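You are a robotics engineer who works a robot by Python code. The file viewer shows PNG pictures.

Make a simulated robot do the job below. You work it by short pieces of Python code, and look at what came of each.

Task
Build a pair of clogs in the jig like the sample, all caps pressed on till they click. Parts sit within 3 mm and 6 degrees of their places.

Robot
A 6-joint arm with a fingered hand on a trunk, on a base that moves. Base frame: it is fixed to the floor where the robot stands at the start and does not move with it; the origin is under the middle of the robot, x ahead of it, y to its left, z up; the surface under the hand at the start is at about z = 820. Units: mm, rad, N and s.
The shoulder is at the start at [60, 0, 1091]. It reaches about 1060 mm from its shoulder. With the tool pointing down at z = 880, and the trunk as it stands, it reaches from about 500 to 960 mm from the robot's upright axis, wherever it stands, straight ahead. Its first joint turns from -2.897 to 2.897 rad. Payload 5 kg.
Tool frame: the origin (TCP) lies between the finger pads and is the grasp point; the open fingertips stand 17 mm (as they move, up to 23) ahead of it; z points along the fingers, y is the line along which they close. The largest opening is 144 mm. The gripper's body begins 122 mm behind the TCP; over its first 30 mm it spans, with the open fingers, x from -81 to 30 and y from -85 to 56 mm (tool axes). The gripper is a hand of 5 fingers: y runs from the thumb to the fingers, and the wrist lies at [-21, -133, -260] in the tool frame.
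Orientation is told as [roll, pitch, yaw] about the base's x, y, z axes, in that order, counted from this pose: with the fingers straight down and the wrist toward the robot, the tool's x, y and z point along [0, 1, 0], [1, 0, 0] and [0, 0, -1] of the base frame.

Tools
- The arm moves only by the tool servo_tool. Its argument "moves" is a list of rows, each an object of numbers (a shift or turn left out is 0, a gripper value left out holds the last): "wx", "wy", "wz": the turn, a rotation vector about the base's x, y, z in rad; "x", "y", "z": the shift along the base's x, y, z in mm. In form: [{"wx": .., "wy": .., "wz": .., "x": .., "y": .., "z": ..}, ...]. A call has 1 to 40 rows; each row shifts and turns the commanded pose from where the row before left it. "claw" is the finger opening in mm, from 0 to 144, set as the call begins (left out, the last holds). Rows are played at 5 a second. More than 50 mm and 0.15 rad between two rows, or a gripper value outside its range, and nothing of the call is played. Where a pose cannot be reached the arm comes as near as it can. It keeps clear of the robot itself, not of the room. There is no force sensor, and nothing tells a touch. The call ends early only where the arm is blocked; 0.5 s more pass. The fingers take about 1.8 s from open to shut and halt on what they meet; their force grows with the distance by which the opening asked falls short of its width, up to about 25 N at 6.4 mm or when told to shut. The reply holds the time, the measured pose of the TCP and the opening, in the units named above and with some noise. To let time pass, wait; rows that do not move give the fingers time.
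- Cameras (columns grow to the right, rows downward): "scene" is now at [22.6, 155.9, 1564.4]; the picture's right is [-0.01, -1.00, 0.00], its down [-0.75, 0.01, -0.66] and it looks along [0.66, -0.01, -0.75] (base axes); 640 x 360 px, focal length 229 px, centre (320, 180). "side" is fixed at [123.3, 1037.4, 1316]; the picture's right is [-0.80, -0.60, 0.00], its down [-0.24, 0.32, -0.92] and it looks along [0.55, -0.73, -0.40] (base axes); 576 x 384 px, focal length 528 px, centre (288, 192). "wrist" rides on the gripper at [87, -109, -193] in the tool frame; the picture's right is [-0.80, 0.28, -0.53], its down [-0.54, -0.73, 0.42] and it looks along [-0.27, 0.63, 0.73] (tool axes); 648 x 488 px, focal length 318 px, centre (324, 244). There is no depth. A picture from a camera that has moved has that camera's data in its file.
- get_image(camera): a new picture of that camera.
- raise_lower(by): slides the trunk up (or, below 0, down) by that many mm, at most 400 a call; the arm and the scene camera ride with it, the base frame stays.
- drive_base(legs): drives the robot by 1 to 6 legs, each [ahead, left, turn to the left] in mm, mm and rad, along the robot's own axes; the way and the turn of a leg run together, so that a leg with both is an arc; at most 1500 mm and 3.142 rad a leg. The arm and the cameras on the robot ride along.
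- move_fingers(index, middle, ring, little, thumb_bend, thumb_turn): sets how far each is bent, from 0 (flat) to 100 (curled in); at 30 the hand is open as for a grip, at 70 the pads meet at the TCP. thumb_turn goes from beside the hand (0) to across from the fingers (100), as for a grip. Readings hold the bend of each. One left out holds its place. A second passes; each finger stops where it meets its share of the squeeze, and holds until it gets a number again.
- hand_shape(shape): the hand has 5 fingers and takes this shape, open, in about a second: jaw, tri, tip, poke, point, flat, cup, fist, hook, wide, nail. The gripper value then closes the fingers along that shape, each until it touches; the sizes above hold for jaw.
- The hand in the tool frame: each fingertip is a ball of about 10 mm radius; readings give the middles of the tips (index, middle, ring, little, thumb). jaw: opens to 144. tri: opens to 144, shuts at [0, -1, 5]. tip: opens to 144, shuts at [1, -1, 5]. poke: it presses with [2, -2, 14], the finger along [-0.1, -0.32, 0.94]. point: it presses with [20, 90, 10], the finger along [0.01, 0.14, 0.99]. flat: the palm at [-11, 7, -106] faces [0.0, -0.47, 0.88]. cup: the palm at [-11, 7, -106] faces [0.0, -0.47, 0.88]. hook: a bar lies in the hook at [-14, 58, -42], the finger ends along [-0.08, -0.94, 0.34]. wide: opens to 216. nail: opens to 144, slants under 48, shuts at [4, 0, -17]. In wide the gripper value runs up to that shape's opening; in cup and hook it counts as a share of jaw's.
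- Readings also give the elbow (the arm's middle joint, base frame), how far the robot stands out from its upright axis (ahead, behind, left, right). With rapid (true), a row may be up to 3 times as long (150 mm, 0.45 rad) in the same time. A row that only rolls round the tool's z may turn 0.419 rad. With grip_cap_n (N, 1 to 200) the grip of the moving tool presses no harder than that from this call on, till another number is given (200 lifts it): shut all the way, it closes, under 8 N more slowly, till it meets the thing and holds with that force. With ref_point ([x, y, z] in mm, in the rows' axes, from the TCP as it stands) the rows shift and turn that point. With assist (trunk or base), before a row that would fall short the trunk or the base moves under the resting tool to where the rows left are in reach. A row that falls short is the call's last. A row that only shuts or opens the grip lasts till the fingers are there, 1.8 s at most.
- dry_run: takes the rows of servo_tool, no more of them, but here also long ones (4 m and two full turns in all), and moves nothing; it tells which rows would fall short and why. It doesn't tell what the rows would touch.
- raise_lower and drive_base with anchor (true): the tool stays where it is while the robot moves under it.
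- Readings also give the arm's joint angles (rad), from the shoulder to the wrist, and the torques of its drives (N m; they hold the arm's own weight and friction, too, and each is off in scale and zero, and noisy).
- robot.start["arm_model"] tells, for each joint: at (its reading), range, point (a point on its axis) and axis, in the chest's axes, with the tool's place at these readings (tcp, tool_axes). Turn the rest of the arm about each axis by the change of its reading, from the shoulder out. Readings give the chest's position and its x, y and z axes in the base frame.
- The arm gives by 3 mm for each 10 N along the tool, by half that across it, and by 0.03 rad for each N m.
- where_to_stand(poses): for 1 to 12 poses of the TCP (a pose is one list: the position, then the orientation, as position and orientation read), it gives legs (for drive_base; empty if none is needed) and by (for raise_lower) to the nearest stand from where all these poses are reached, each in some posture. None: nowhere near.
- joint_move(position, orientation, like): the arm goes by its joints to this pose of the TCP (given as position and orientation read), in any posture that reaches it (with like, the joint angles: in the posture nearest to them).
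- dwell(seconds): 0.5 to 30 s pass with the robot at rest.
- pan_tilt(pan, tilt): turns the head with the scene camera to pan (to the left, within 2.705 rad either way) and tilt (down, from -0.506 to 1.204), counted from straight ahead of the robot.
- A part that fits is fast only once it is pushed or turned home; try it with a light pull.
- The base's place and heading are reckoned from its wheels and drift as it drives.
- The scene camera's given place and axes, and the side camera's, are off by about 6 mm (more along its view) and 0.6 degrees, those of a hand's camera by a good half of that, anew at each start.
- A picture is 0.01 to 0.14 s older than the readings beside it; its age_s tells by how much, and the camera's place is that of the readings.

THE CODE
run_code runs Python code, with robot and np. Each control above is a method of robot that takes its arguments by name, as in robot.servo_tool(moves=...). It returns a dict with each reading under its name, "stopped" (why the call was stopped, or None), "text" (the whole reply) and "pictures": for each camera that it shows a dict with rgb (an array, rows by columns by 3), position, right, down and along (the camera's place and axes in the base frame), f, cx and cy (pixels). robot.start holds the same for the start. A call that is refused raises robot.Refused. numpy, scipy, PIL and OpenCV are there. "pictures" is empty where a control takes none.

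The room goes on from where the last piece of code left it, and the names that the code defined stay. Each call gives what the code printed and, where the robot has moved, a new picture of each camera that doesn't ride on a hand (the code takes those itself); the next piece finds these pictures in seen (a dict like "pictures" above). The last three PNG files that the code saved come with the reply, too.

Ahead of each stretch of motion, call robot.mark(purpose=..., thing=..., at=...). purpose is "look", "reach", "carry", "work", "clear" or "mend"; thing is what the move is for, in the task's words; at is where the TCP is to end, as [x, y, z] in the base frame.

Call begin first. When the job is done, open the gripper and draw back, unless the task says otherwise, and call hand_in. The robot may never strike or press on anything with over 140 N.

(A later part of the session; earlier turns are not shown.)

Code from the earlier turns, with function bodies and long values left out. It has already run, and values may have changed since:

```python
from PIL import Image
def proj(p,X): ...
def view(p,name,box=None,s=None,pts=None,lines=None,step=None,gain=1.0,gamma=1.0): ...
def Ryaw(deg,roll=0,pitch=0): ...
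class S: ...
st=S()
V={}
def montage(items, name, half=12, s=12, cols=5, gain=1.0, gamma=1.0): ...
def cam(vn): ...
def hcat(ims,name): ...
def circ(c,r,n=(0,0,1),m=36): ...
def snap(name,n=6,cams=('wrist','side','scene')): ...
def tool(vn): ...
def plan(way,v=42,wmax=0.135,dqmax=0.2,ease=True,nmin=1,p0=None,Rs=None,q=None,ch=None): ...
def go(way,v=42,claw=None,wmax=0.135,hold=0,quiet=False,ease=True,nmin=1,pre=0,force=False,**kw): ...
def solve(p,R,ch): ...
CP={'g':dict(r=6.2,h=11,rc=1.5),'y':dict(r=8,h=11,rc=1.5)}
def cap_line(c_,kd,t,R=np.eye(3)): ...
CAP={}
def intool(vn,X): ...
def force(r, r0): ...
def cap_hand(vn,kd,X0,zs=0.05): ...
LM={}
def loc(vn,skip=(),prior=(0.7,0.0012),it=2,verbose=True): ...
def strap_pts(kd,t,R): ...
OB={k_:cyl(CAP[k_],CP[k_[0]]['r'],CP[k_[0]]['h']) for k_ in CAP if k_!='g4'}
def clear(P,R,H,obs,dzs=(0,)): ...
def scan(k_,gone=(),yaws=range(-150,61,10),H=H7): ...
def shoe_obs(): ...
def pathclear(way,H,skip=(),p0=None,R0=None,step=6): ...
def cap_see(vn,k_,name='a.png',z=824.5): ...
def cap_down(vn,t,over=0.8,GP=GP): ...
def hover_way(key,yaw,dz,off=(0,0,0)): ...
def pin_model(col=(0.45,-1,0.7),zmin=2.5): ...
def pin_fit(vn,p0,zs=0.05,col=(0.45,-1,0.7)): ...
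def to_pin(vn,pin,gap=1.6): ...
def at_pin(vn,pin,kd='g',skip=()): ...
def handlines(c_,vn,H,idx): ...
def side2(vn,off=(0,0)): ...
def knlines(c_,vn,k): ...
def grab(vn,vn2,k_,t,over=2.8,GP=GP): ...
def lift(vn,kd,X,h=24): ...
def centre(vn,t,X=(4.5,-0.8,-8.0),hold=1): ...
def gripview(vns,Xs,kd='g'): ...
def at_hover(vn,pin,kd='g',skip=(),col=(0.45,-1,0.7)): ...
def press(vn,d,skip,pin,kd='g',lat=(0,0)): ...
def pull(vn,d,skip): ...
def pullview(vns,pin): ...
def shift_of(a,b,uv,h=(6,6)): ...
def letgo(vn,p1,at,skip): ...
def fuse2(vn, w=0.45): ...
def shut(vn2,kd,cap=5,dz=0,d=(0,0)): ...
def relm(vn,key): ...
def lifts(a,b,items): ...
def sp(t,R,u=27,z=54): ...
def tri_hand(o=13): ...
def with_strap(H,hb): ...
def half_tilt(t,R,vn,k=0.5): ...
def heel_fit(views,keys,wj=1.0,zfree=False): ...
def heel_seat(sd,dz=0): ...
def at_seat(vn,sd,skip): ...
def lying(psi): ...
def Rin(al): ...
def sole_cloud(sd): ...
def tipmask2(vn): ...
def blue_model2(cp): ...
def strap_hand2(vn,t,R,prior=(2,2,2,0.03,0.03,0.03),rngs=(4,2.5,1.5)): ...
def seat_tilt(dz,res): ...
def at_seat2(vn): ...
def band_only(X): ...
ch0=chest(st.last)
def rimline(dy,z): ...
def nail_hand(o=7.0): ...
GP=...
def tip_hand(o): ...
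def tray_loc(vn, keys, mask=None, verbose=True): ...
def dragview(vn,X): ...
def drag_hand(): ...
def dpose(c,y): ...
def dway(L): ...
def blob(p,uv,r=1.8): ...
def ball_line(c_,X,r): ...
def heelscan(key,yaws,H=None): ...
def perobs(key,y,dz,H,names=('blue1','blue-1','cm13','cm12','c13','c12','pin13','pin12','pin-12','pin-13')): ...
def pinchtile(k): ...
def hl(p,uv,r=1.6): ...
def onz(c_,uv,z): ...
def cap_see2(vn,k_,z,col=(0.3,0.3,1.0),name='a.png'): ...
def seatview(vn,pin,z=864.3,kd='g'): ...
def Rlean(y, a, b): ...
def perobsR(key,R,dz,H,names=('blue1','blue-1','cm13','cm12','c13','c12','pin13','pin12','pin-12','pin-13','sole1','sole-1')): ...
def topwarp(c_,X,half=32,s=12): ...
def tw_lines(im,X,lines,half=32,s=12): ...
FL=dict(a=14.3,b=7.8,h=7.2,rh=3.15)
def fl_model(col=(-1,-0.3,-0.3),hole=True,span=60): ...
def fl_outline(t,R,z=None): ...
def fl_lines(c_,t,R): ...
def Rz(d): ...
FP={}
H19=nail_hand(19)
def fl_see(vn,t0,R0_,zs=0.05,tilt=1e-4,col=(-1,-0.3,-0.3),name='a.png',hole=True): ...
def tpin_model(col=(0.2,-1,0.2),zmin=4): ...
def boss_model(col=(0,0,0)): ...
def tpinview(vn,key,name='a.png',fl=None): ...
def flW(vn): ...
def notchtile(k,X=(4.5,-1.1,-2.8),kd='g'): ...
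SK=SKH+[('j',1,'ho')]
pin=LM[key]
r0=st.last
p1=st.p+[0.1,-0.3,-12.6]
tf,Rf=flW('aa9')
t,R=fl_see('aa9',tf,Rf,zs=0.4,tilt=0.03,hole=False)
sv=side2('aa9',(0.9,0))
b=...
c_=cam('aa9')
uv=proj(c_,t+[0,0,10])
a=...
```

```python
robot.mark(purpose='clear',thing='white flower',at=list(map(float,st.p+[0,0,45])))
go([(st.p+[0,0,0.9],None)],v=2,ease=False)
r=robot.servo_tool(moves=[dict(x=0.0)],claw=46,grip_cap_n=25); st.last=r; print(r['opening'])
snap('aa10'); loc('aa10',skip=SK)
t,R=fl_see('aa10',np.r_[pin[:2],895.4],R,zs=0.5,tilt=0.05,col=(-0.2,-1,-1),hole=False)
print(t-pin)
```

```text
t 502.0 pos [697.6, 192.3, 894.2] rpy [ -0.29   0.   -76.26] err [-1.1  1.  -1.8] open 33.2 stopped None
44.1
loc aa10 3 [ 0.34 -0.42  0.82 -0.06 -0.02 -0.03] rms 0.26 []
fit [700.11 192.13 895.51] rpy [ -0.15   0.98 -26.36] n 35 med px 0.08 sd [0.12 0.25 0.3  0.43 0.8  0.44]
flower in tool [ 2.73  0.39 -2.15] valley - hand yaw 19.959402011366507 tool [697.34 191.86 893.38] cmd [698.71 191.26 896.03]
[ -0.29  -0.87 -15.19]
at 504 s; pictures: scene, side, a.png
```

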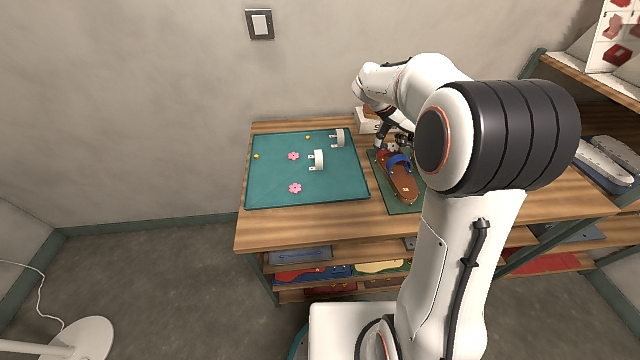

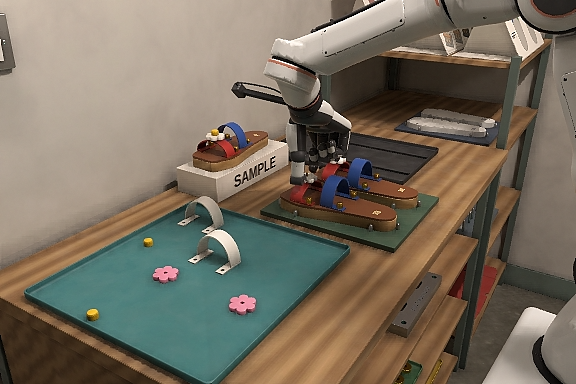

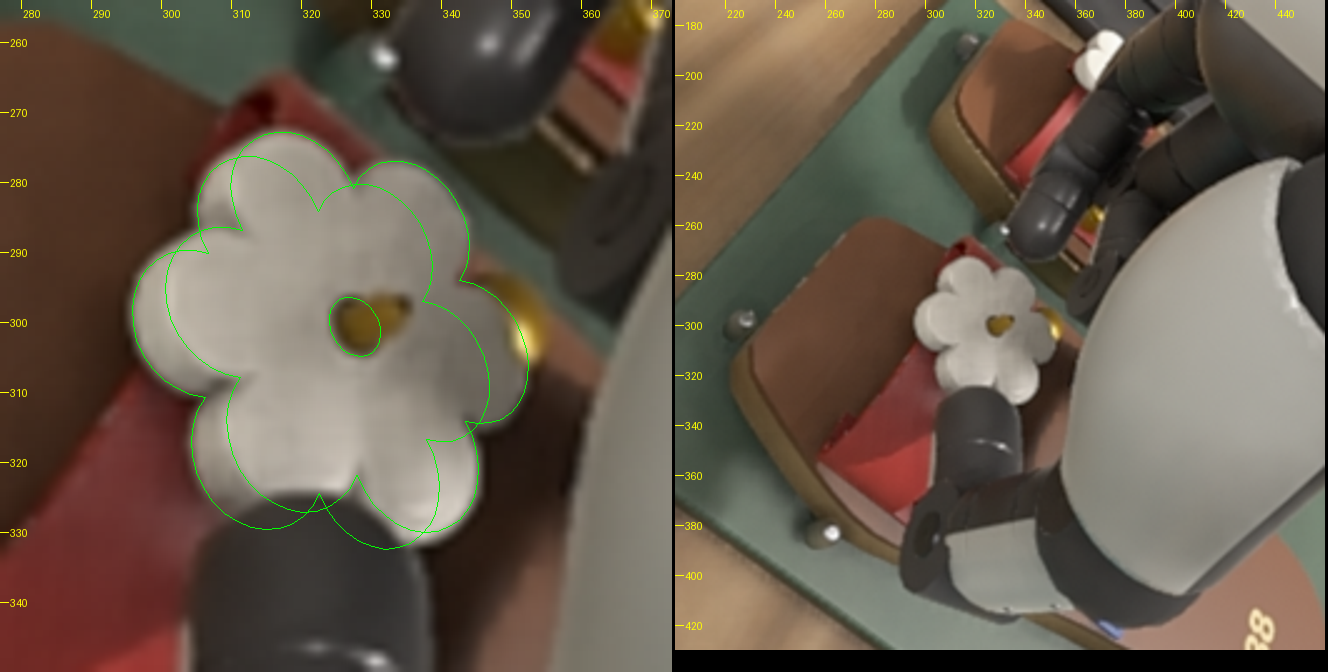

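```python
FP['L']=(t.copy(),R.copy())
print({k:(np.round(v,1) if isinstance(v,np.ndarray) else v) for k,v in CAP.items()})
print({k:(np.array(v).shape if not isinstance(v,(dict,tuple)) else type(v)) for k,v in OB.items()})
```

```text
{'g1': array([727.8, 590.6, 824.5]), 'g2': array([815.6, 551.5, 824.5]), 'g3': array([792.1, 538.9, 824.5]), 'g4': array([689.9, 536.8, 824.5]), 'g5': array([682.9, 411.3, 824.5]), 'g6': array([742.3, 340.3, 824.5]), 'g7': array([766.2, 370.4, 824.5]), 'g8': array([751.4, 286.2, 820.5]), 'y1': array([849.1, 495.9, 824.5]), 'y2': array([738. , 690.5, 824.5]), 'fw1': array([788.5, 476.9, 824.5]), 'fw2': array([682.1, 339.4, 824.5])}
{'y1': (68, 3), 'y2': (68, 3), 'fp1': (178, 3), 'fp2': (178, 3), 'w1': (296, 3), 'w2': (296, 3), 'rim': (740, 3), 'box': (1150, 3), 'red1': (302, 3), 'red-1': (302, 3), 'c10': (52, 3), 'c11': (52, 3), 'cm10': (52, 3), 'cm11': (52, 3), 'pin12': (36, 3), 'pin13': (36, 3), 'pin-12': (36, 3), 'pin-13': (36, 3), 'blue-1': (296, 3), 'sole1': (781, 3), 'sole-1': (781, 3), 'blue1': (296, 3), 'sample': (1674, 3), 'cm13': (50, 3), 'jig': (380, 3), 'rimo': (315, 3), 'jpins': (504, 3), 'cm12': (50, 3), 'c13': (50, 3), 'flR': (237, 3), 'c12': (50, 3)}
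at 504 s; pictures: none, as the robot has not moved
```

```python
OB['flL']=OB['flR']-OB['flR'].mean(0)*[1,1,0]+np.r_[FP['L'][0][:2],0]
print(OB['flL'].min(0),OB['flL'].max(0),OB['rim'].min(0),OB['rim'].max(0))
print(CP, GP)
H9=nail_hand(9.5)
scan('y1',H=H9); scan('y2',gone=('y1',),H=H9)
# top-down map of obstacles
import PIL.ImageDraw as ID
im=Image.new('RGB',(900,900),(255,255,255)); dr=ID.Draw(im)
for k_,X in OB.items():
    for p_ in X:
        u=(800-p_[1])*1.0; v=(1100-p_[0])*1.0; dr.point((u,v),fill=(0,0,0))
    m=X.mean(0); dr.text(((800-m[1]),(1100-m[0])),k_,fill=(255,0,0))
im.save('b.png')
# rim overlay in side camera
sv=side2('aa10',(0.9,0)); a=view(sv,None,(10,190,360,384),3.5,pts=[proj(sv,p_) for p_ in OB['rim'][::6]]+[proj(sv,CAP['y1']),proj(sv,CAP['y2'])]); hcat([a],'a.png')
```

```text
[680.15 170.   898.28] [721.44 214.07 912.7 ] [520.  280.7 828.2] [888.  320.  836.2]
{'g': {'r': 5.85, 'h': 11.8, 'rc': 2.7}, 'y': {'r': 8.0, 'h': 11.3, 'rc': 1.6}, 'pin': {'r': 2.15, 'h': 10.0, 'rc': 2.1}, 'tpin': {'r': 2.15, 'h': 17.3, 'rc': 2.1}} [ 4.7 -1.2 -8. ]
y1  -80:30w1(m0.4,q6 2.1) -70:32w1(m0.7,q6 1.8) -60:36w1(m0.9,q6 1.6) -50:31w1(m1.0,q6 1.3) -40:29w1(m1.2,q6 1.2) -30:32w1(m1.2,q6 1.0) -20:37fp1(m1.2,q6 0.8) -10:40fp1(m1.2,q6 0.7) 0:42w2(m1.2,q6 0.6) 10:42w2(m1.2,q6 0.5) 20:43w2(m1.2,q6 0.6) 30:47w2(m1.2,q6 0.6) 40:49w1(m1.2,q6 0.8) 50:45w1(m1.1,q6 0.9) 60:41w1(m1.0,q6 1.1)
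y2  -70:58fp1(m0.5,q6 2.1) -60:63fp1(m0.8,q6 1.9) -50:61fp1(m0.9,q6 1.6) -40:58fp1(m1.1,q6 1.4) -30:59fp1(m1.2,q6 1.2) -20:63fp1(m1.2,q6 1.1) -10:67fp1(m1.2,q6 0.9) 0:68fp1(m1.1,q6 0.7) 10:70fp1(m1.1,q6 0.6) 20:75fp1(m1.1,q6 0.5) 30:81fp1(m1.1,q6 0.5) 40:79fp1(m1.1,q6 0.5) 50:71fp1(m1.1,q6 0.6) 60:65fp1(m1.2,q6 0.8)
at 504 s; pictures: b.png, a.png
```

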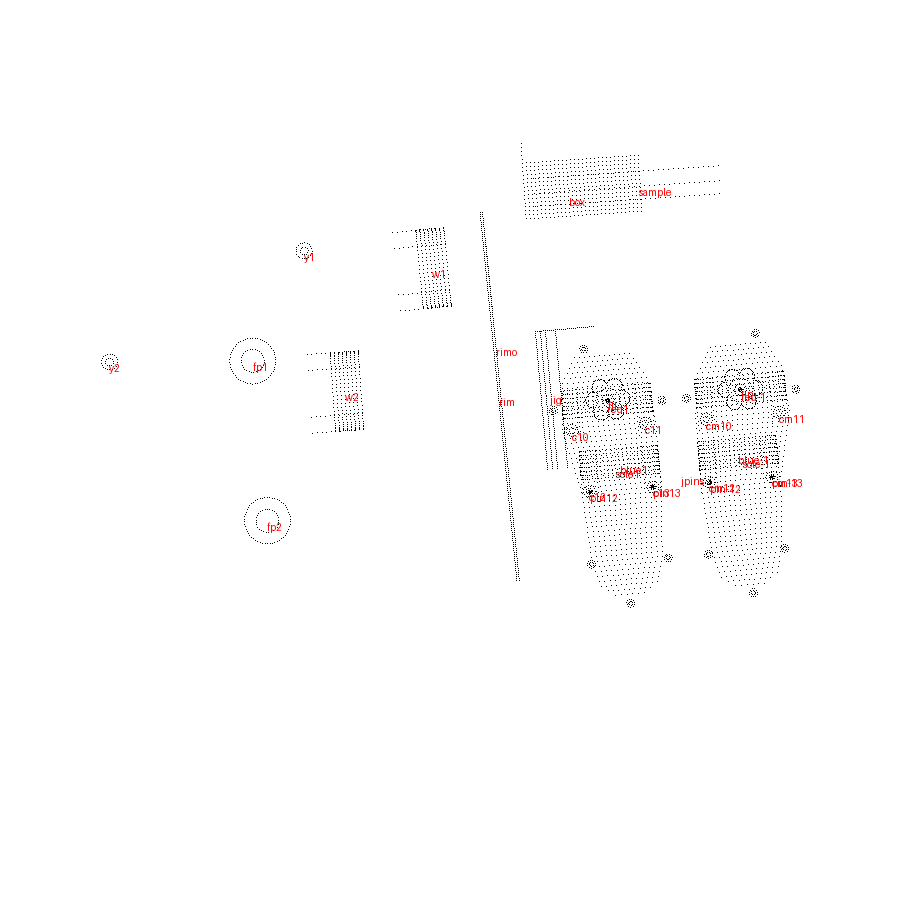

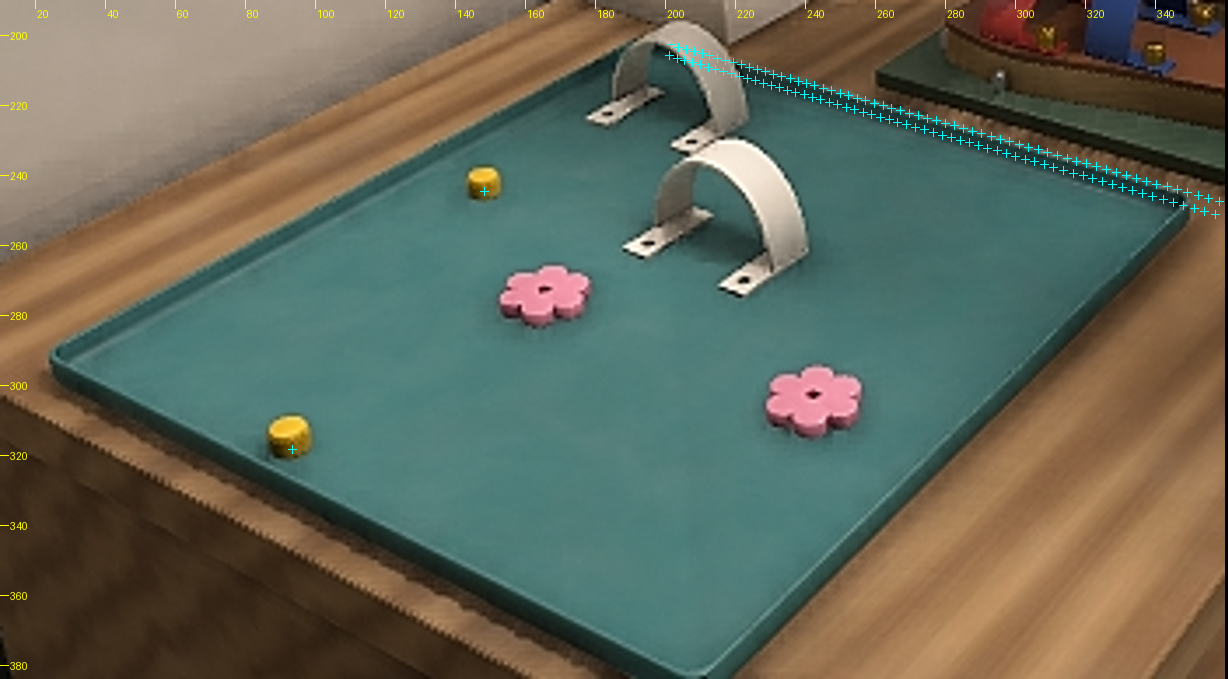

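```python
def bp_(c_,uv,z):
    d=np.array(c_['along'])+np.array(c_['right'])*(uv[0]-c_['cx'])/c_['f']+np.array(c_['down'])*(uv[1]-c_['cy'])/c_['f']
    return np.array(c_['position'])+d*(z-c_['position'][2])/d[2]
for uv in [(25,290.5),(210,382),(349,248.5),(100,325),(160,357),(100,250),(170,213)]: print(uv,bp_(sv,uv,836.2))
a=view(sv,None,(15,270,135,360),9,step=10); hcat([a],'a.png')
```

```text
(25, 290.5) [870.44 722.15 836.2 ]
(210, 382) [498.02 686.85 836.2 ]
(349, 248.5) [532.09 296.24 836.2 ]
(100, 325) [702.47 702.25 836.2 ]
(160, 357) [582.4  694.47 836.2 ]
(100, 250) [885.93 574.05 836.2 ]
(170, 213) [902.03 395.16 836.2 ]
at 504 s; pictures: a.png
```

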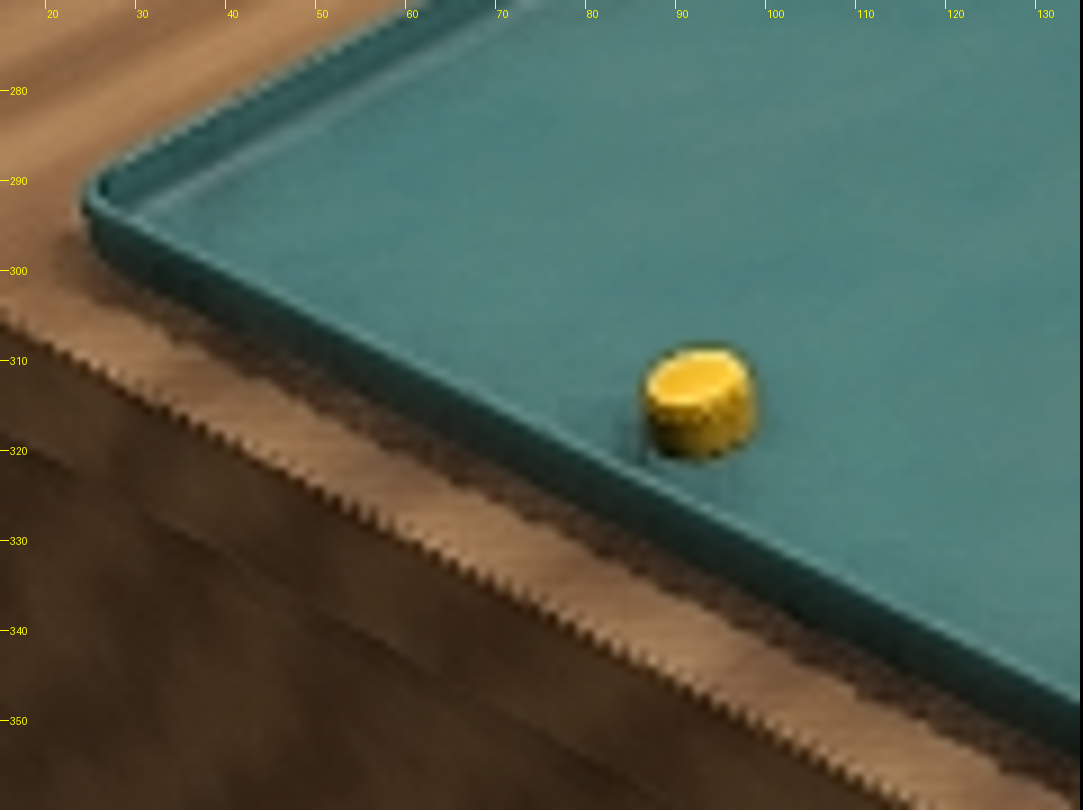

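```python
A_=bp_(sv,(30,294),836.2); B_=bp_(sv,(130,346),836.2); C_=bp_(sv,(90,323.2),836.2); print(A_,B_,C_)
E_=bp_(sv,(30,288.5),836.2); F_=bp_(sv,(170,213),836.2); print(E_,F_)
def wall(a,b): 
    n=int(np.linalg.norm(b-a)/2); return np.vstack([a+(b-a)*s+[0,0,dz] for s in np.linspace(0,1,n) for dz in (0,-4,-8)])
OB['rimL']=wall(A_,A_+(B_-A_)*1.55); OB['rimF']=wall(E_,F_)
GP_old=GP.copy(); GP=np.array([4.1,-0.8,-2.3])
scan('y1',H=H9); scan('y2',gone=('y1',),H=H9)
Rp=Ryaw(-60); Pp=CAP['y1']-Rp@GP; print(Pp)
p0=st.p.copy()
way=[(p0+[0,0,30],None),(p0+[15,30,58],None),(Pp+[-20,-40,118],Rp),(Pp+[0,0,70],Rp),(Pp+[0,0,33],Rp)]
print(pathclear(way,H19,skip=('flL','y1')),pathclear(way[1:],H19,p0=way[0][0],skip=('y1',)), plan(way,[14,30,42,30,20])[3])
```

```text
[855.08 722.42 836.2 ] [631.55 704.68 836.2 ] [717.41 708.5  836.2 ]
[869.49 714.46 836.2 ] [902.03 395.16 836.2 ]
y1  -80:29rimF(m0.3,q6 2.1) -70:22rimF(m0.7,q6 1.8) -60:15rimF(m0.9,q6 1.6) -50:9rimF(m1.0,q6 1.4) -40:5rimF(m1.1,q6 1.2) -30:2rimF(m1.2,q6 1.0) -20:0rimF(m1.2,q6 0.8) 20:0rimF(m1.2,q6 0.6) 30:1rimF(m1.2,q6 0.7) 40:2rimF(m1.2,q6 0.8) 50:5rimF(m1.1,q6 0.9) 60:10rimF(m1.0,q6 1.1)
y2  -20:2rimL(m1.2,q6 1.1) -10:6rimL(m1.2,q6 0.9) 0:11rimL(m1.1,q6 0.8) 10:9rimL(m1.1,q6 0.6) 20:4rimL(m1.1,q6 0.5)
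[845.94 493.15 822.2 ]
[(np.float64(15.9), 'red1'), (np.float64(36.0), 'red1'), (np.float64(55.9), 'red1'), (np.float64(67.4), 'rimF'), (np.float64(35.0), 'rimF')] [(np.float64(31.8), 'flL'), (np.float64(52.5), 'flL'), (np.float64(67.4), 'rimF'), (np.float64(35.0), 'rimF')] {'n': 15, 'err': np.float64(0.0), 'q6': np.float64(1.31), 'marg': np.float64(0.78), 'q': array([-0.44,  0.88,  0.89, -1.15,  1.63,  1.14])}
at 504 s; pictures: none, as the robot has not moved
```

```python
Rp=Ryaw(-68); Pp=CAP['y1']-Rp@GP
p0=st.p.copy()
go([(p0+[0,0,24],None)],v=10,ease=False)
robot.mark(purpose='reach',thing='yellow cap',at=list(map(float,Pp)))
way=[(p0+[0,0,34],None),(p0+[15,30,58],None),(Pp+[-20,-40,100],Rp),(Pp+[0,0,62],Rp),(Pp+[0,0,31],Rp)]
print(pathclear(way,H19,skip=('y1',)))
go(way,v=[16,30,42,30,18],claw=27,hold=1)
snap('ab1'); fuse2('ab1',0.1); t=cap_see('ab1','y1')
```

```text
t 504.9 pos [697.3, 192.5, 916.7] rpy [ -0.46   0.06 -76.43] err [-1.4  1.2 -3.3] open 44.1 stopped None
[(np.float64(26.0), 'flL'), (np.float64(35.5), 'flL'), (np.float64(52.5), 'flL'), (np.float64(61.8), 'rimF'), (np.float64(36.3), 'rimF')]
t 508.1 pos [846.2, 494.2, 850.8] rpy [ -0.23  -0.11 -68.07] err [ 0.6  0.6 -2.4] open 27.4 stopped None
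fit [849.07 496.39 824.5 ] rpy [-0. -0. -0.] n 24 med px 0.24 sd [0.12 0.15 0.03 0.   0.   0.  ]
cap [849.07 496.39 824.5 ] in tool [ 4.65 -1.4  25.54] tool [845.34 493.46 850.07] cmd [845.59 493.61 853.2 ]
at 508 s; pictures: scene, side, a.png
```

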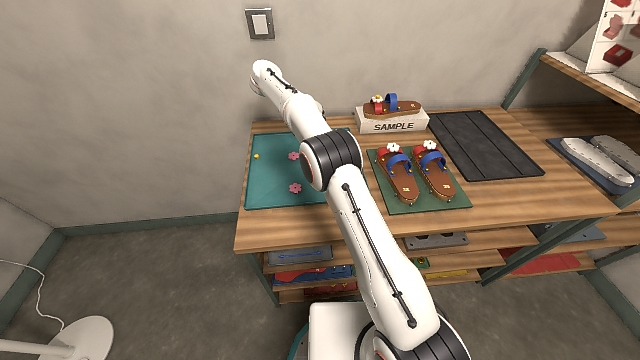

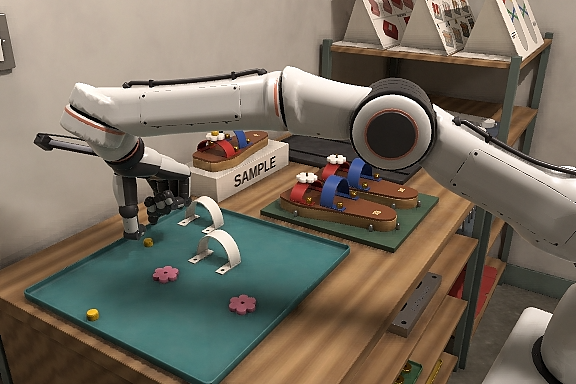

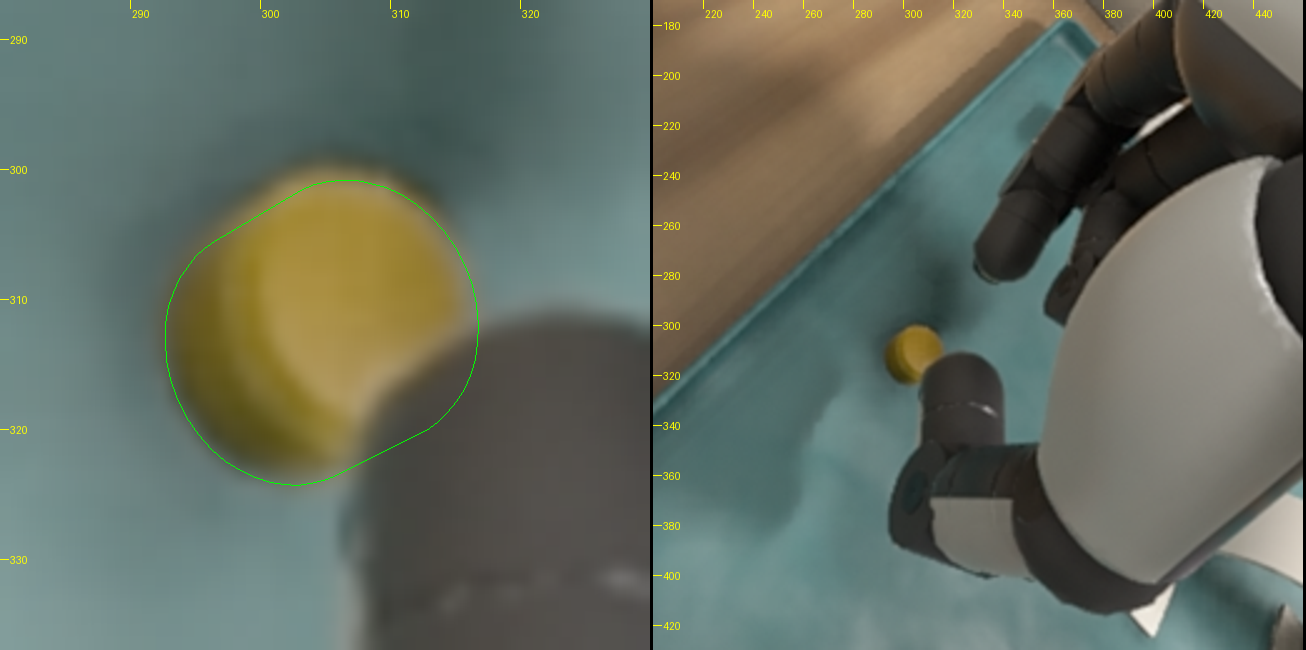

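```python
for col in [(-1,0,1),(0,0,1),(-1,0,0),(-1,1,0.3)]:
    t=cap_see2('ab1','y1',824.5,col=col,name='a.png')
t=cap_see2('ab1','y1',824.5,col=(-1,0,1),name='a.png')
print(V['ab1']['read']['fingertips'] if 'fingertips' in V['ab1']['read'] else V['ab1']['read'].keys())
```

```text
fit [849.26 496.1  824.5 ] rpy [-0.  0.  0.] n 24 med px 0.19 sd [0.1  0.14 0.03 0.   0.   0.  ]
cap [849.26 496.1  824.5 ] in tool [ 4.72 -1.06 25.54] tool [845.34 493.46 850.07] cmd [845.59 493.61 853.2 ]
fit [849.04 496.36 824.5 ] rpy [-0. -0. -0.] n 21 med px 0.22 sd [0.15 0.14 0.03 0.   0.   0.  ]
cap [849.04 496.36 824.5 ] in tool [ 4.61 -1.39 25.54] tool [845.34 493.46 850.07] cmd [845.59 493.61 853.2 ]
fit [849.63 496.37 824.5 ] rpy [-0.  0.  0.] n 14 med px 0.13 sd [0.14 0.14 0.02 0.   0.   0.  ]
cap [849.63 496.37 824.5 ] in tool [ 5.17 -1.18 25.54] tool [845.34 493.46 850.07] cmd [845.59 493.61 853.2 ]
fit [849.42 496.35 824.5 ] rpy [0. 0. 0.] n 24 med px 0.14 sd [0.1  0.11 0.02 0.   0.   0.  ]
cap [849.42 496.35 824.5 ] in tool [ 4.96 -1.23 25.54] tool [845.34 493.46 850.07] cmd [845.59 493.61 853.2 ]
fit [849.26 496.1  824.5 ] rpy [-0.  0.  0.] n 24 med px 0.19 sd [0.1  0.14 0.03 0.   0.   0.  ]
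cap [849.26 496.1  824.5 ] in tool [ 4.72 -1.06 25.54] tool [845.34 493.46 850.07] cmd [845.59 493.61 853.2 ]
[[3.0, 23.5, -16.3], [-11.8, -6.6, -66.8], [-34.9, -10.0, -79.0], [-50.4, -11.1, -87.1], [3.4, -24.8, -17.9]]
at 508 s; pictures: a.png
```

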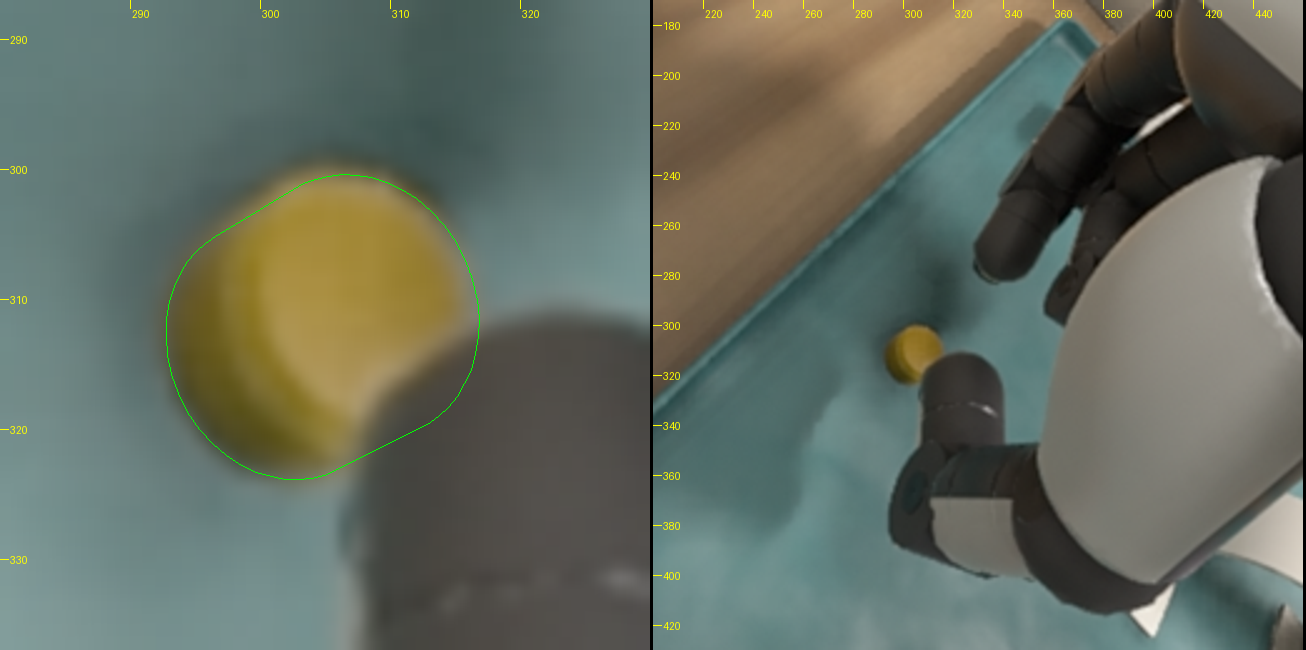

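```python
t=np.array([849.35,496.25,824.5]); CAP['y1']=t
centre('ab1',t,X=(4.0,-0.8,-2.5))
snap('ab2'); fuse2('ab2',0.1); t=cap_see2('ab2','y1',824.5,col=(-1,0,1))
```

```text
t 509.2 pos [847.0, 494.3, 820.9] rpy [ -0.23  -0.11 -68.07] err [ 0.8  0.1 -4.3] open 27.4 stopped None
force (array([ 3.84,  0.46, -2.05]), -0.7895059847373881)
fit [849.11 496.3  824.5 ] rpy [-0.  0.  0.] n 26 med px 0.13 sd [0.09 0.12 0.03 0.   0.   0.  ]
cap [849.11 496.3  824.5 ] in tool [ 4.57 -0.9  -3.46] tool [845.19 493.75 821.06] cmd [846.18 494.17 825.15]
at 509 s; pictures: scene, side, a.png
```

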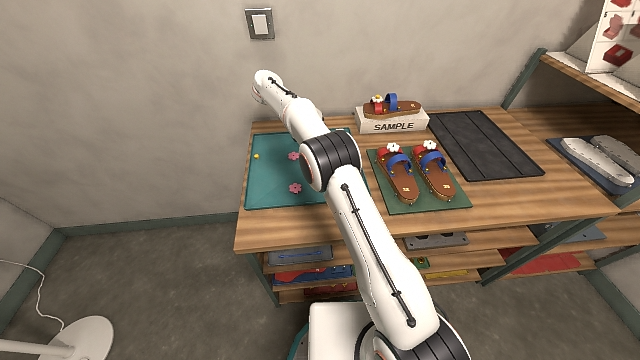

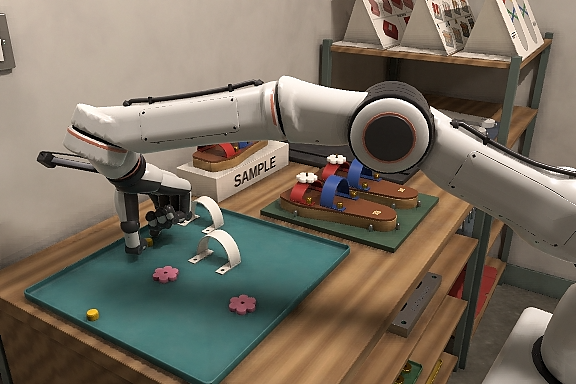

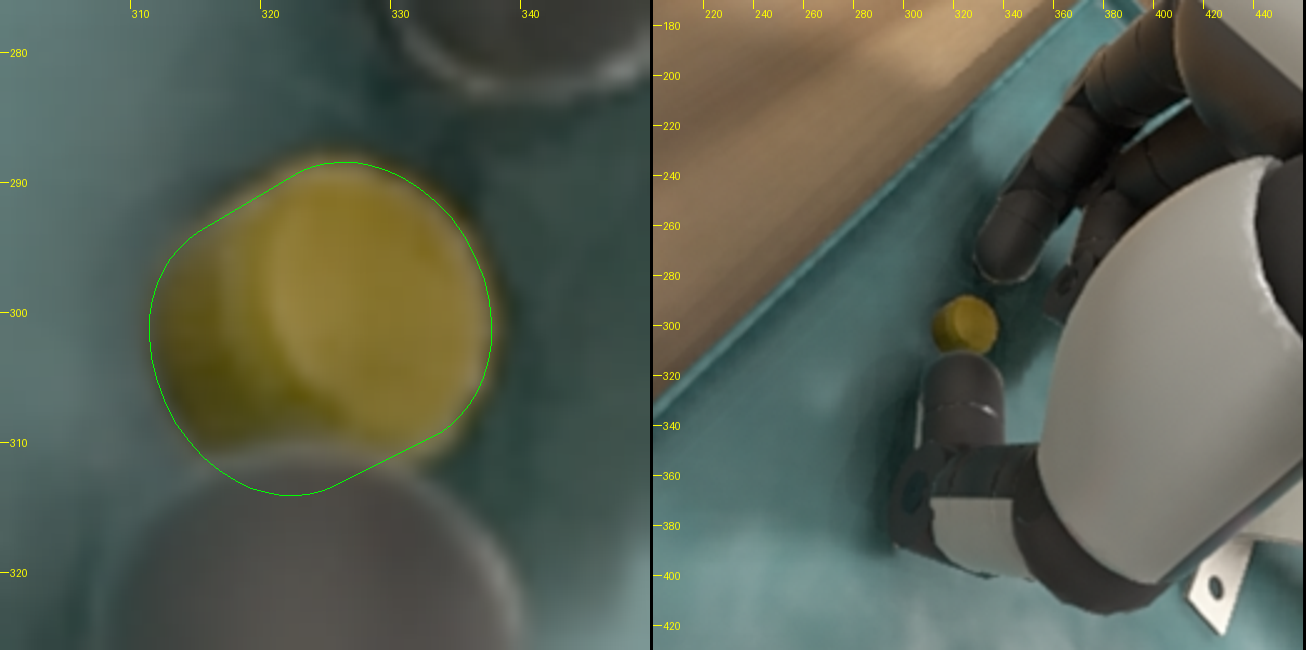

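```python
T_,R_=tool('ab2'); d=t-(T_+R_@np.array([4.05,-0.8,-2.6])); print(d)
go([(st.p+d,None)],v=3,ease=False,hold=4,claw=0,grip_cap_n=5)
snap('ab3'); fuse2('ab3',0.1)
print(V['ab3']['read']['fingertips'],tool('ab3')[0])
t3=cap_see2('ab3','y1',824.5,col=(-1,0,1))
```

```text
[0.45 0.29 0.86]
t 510.7 pos [846.0, 496.1, 823.1] rpy [ -0.23  -0.11 -68.07] err [-0.6  1.6 -2.9] open 9.6 stopped None
[[4.8, 14.6, -16.2], [-12.1, -6.4, -69.8], [-35.0, -10.2, -81.6], [-51.7, -10.5, -89.9], [3.6, -16.8, -17.6]] [845.18 495.31 822.6 ]
fit [848.78 498.12 824.5 ] rpy [-0. -0.  0.] n 12 med px 0.06 sd [0.09 0.2  0.03 0.   0.   0.  ]
cap [848.78 498.12 824.5 ] in tool [ 4.38 -1.25 -1.93] tool [845.18 495.31 822.6 ] cmd [846.63 494.46 826.01]
at 511 s; pictures: scene, side, a.png
```

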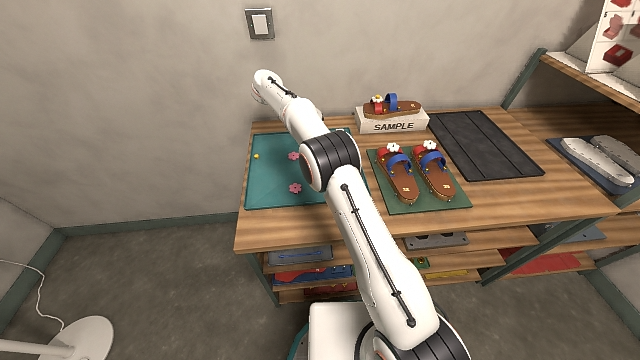

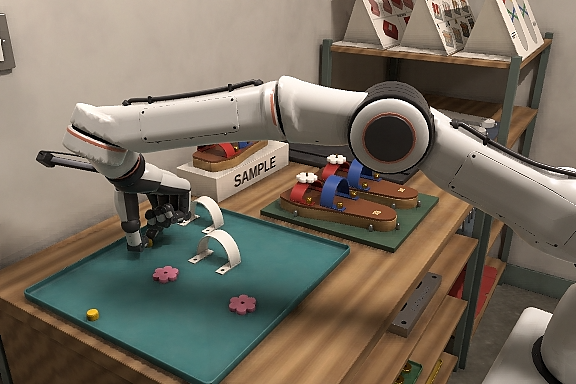

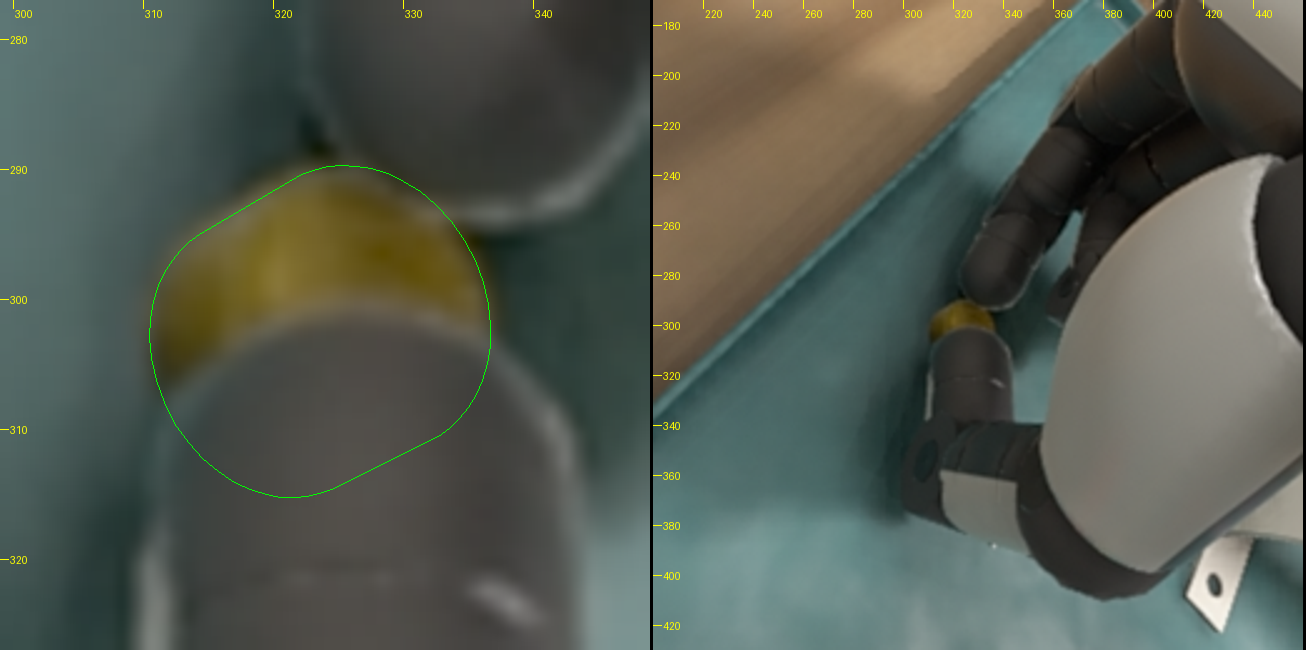

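```python
key=('t',-1); pin=LM[key]
robot.mark(purpose='carry',thing='yellow cap',at=[706.0,58.0,901.0])
go([(st.p+[0,0,5.5],None)],v=0.9,ease=False,hold=1)
snap('ab4'); fuse2('ab4',0.1)
Xc=np.array([4.38,-1.25,-1.93])
t4=cap_hand('ab4','y',Xc); print(intool('ab4',t4),tool('ab4')[0],V['ab4']['read']['fingertips'])
montage([notchtile(k,Xc,'y') for k in ('ab3','ab4')],'a.png',half=20,s=15,gamma=0.6)
sv=side2('ab4',(0.9,0)); uv=proj(sv,t4); hcat([view(side2(k,(0.9,0)),None,(uv[0]-20,uv[1]-20,uv[0]+20,uv[1]+14),15,gamma=0.6) for k in ('ab3','ab4')],'b.png')
```

```text
t 512.4 pos [846.7, 494.0, 827.9] rpy [ -0.23  -0.11 -68.07] err [ 0.1 -0.5 -3.6] open 8.0 stopped None
fit [848.88 497.94 829.82] rpy [0. 0. 0.] n 14 med px 0.23 sd [0.16 0.24 0.02 0.   0.   0.  ]
[ 4.34 -1.67 -1.93] [845.47 494.78 827.91] [[4.1, 13.3, -15.3], [-11.9, -4.9, -77.0], [-35.6, -7.4, -86.8], [-51.4, -10.0, -95.6], [3.6, -16.8, -17.6]]
at 512 s; pictures: scene, side, a.png, b.png
```

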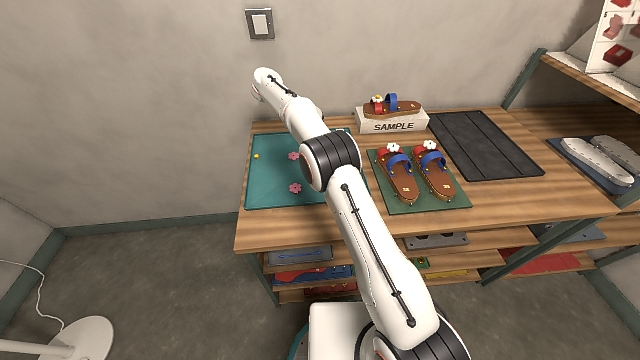

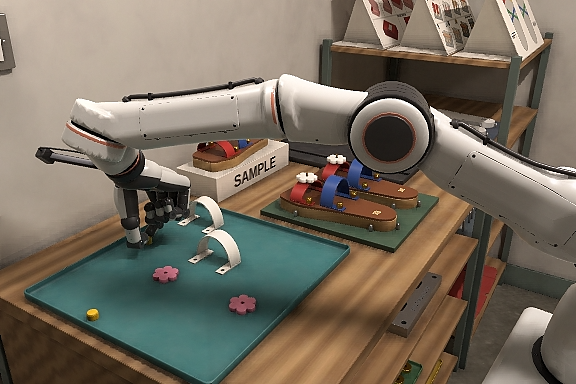

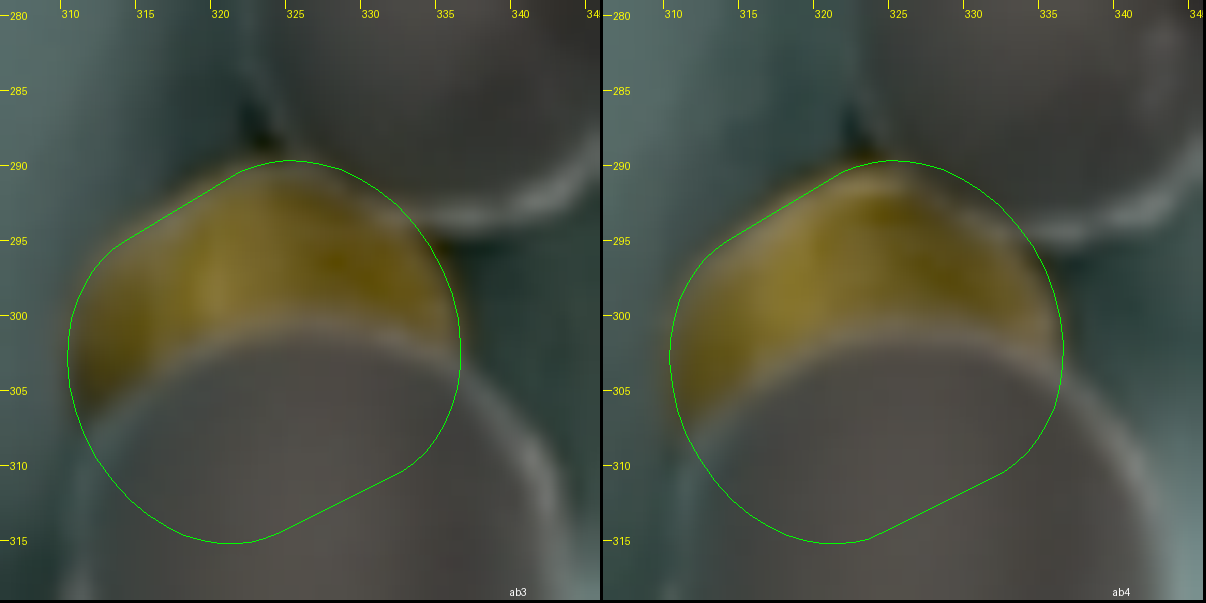

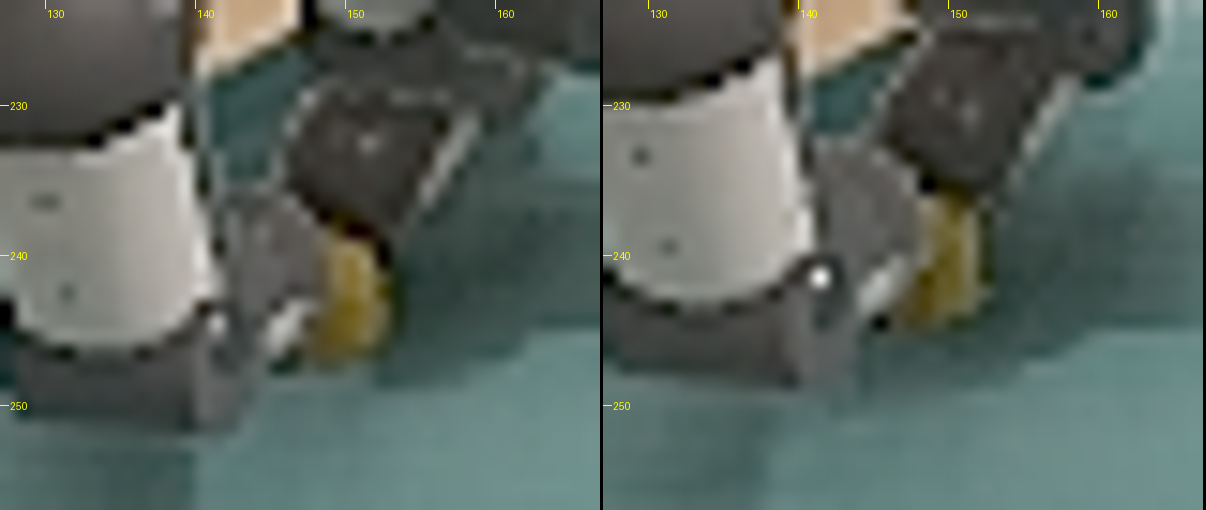

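```python
Xc=np.array([4.25,-1.5,-1.7])
H1=nail_hand(0.5)
for yw in (-55,-62,-68,-75,-82):
    Ph,Rh=hover_way(key,yw,30); Ps,_=hover_way(key,yw,-10.5)
    print(yw,clear(Ps,Rh,H9,{a:b for a,b in OB.items() if a not in('flR',)}),clear(Ps,Rh,H1,{'flR':OB['flR'][OB['flR'][:,2]<903.5]}),solve(Ps,Rh,ch0)[1])
Ph,Rh=hover_way(key,-68,32); Ph=Ph+[0,0,3.3]
p0=st.p.copy()
way=[(p0+[0,0,22],None),(p0+[-12,-22,75],None),(np.r_[790,370,945],Rh),(np.r_[Ph[0]+14,Ph[1]+50,958],Rh),(Ph,Rh)]
print(pathclear(way,H1,skip=('y1',)), plan(way,[7,14,22,24,12],0.1)[3],Ph)
```

```text
-55 (np.float64(13.802045051749701), 'red-1') (np.float64(4.441022489910022), 'flR') 0.8230307908817236
-62 (np.float64(13.738171397808156), 'red-1') (np.float64(4.435570165744608), 'flR') 0.8539546005711594
-68 (np.float64(13.68090123299709), 'red-1') (np.float64(4.458702016808994), 'flR') 0.8866213683782709
-75 (np.float64(13.612006098231124), 'red-1') (np.float64(4.428571185797056), 'flR') 0.931529793872568
-82 (np.float64(13.54183634083553), 'red-1') (np.float64(4.480465525059623), 'flR') 0.9833174386175114
[(np.float64(25.6), 'rimF'), (np.float64(39.4), 'rimF'), (np.float64(62.2), 'w1'), (np.float64(58.1), 'flL'), (np.float64(41.4), 'flR')] {'n': 30, 'err': np.float64(0.0), 'q6': np.float64(1.12), 'marg': np.float64(0.67), 'q': array([ 0.24,  0.26,  1.61, -0.94,  1.12,  0.94])} [706.62  56.52 946.3 ]
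at 512 s; pictures: none, as the robot has not moved
```

```python
go(way,v=[7,14,22,24,12],wmax=0.1,hold=1)
snap('ab5'); loc('ab5',skip=SK)
t5=cap_hand('ab5','y',Xc); print('cap in tool',intool('ab5',t5),tool('ab5')[0],V['ab5']['read']['fingertips'])
montage([notchtile(k,Xc,'y') for k in ('ab4','ab5')],'b.png',half=20,s=15,gamma=0.6)
tpinview('ab5',key,fl=FP['R'])
```

```text
t 519.5 pos [705.6, 56.6, 943.2] rpy [ -0.23  -0.11 -68.07] err [-1.   0.1 -3.1] open 7.4 stopped None
loc ab5 4 [-0.34  0.21  0.15  0.    0.01  0.  ] rms 0.35 [(('j', -1, 'toe'), [0.0, -1.0])]
fit [707.71  61.41 943.88] rpy [-0. -0.  0.] n 14 med px 0.11 sd [0.1  0.23 0.03 0.   0.   0.  ]
cap in tool [ 4.71 -2.44 -1.7 ] [704.24  57.39 942.2 ] [[4.8, 12.9, -16.2], [-12.2, -3.2, -79.9], [-36.5, -6.9, -89.1], [-52.2, -9.3, -98.0], [3.5, -16.9, -16.8]]
at 520 s; pictures: scene, side, b.png, a.png
```

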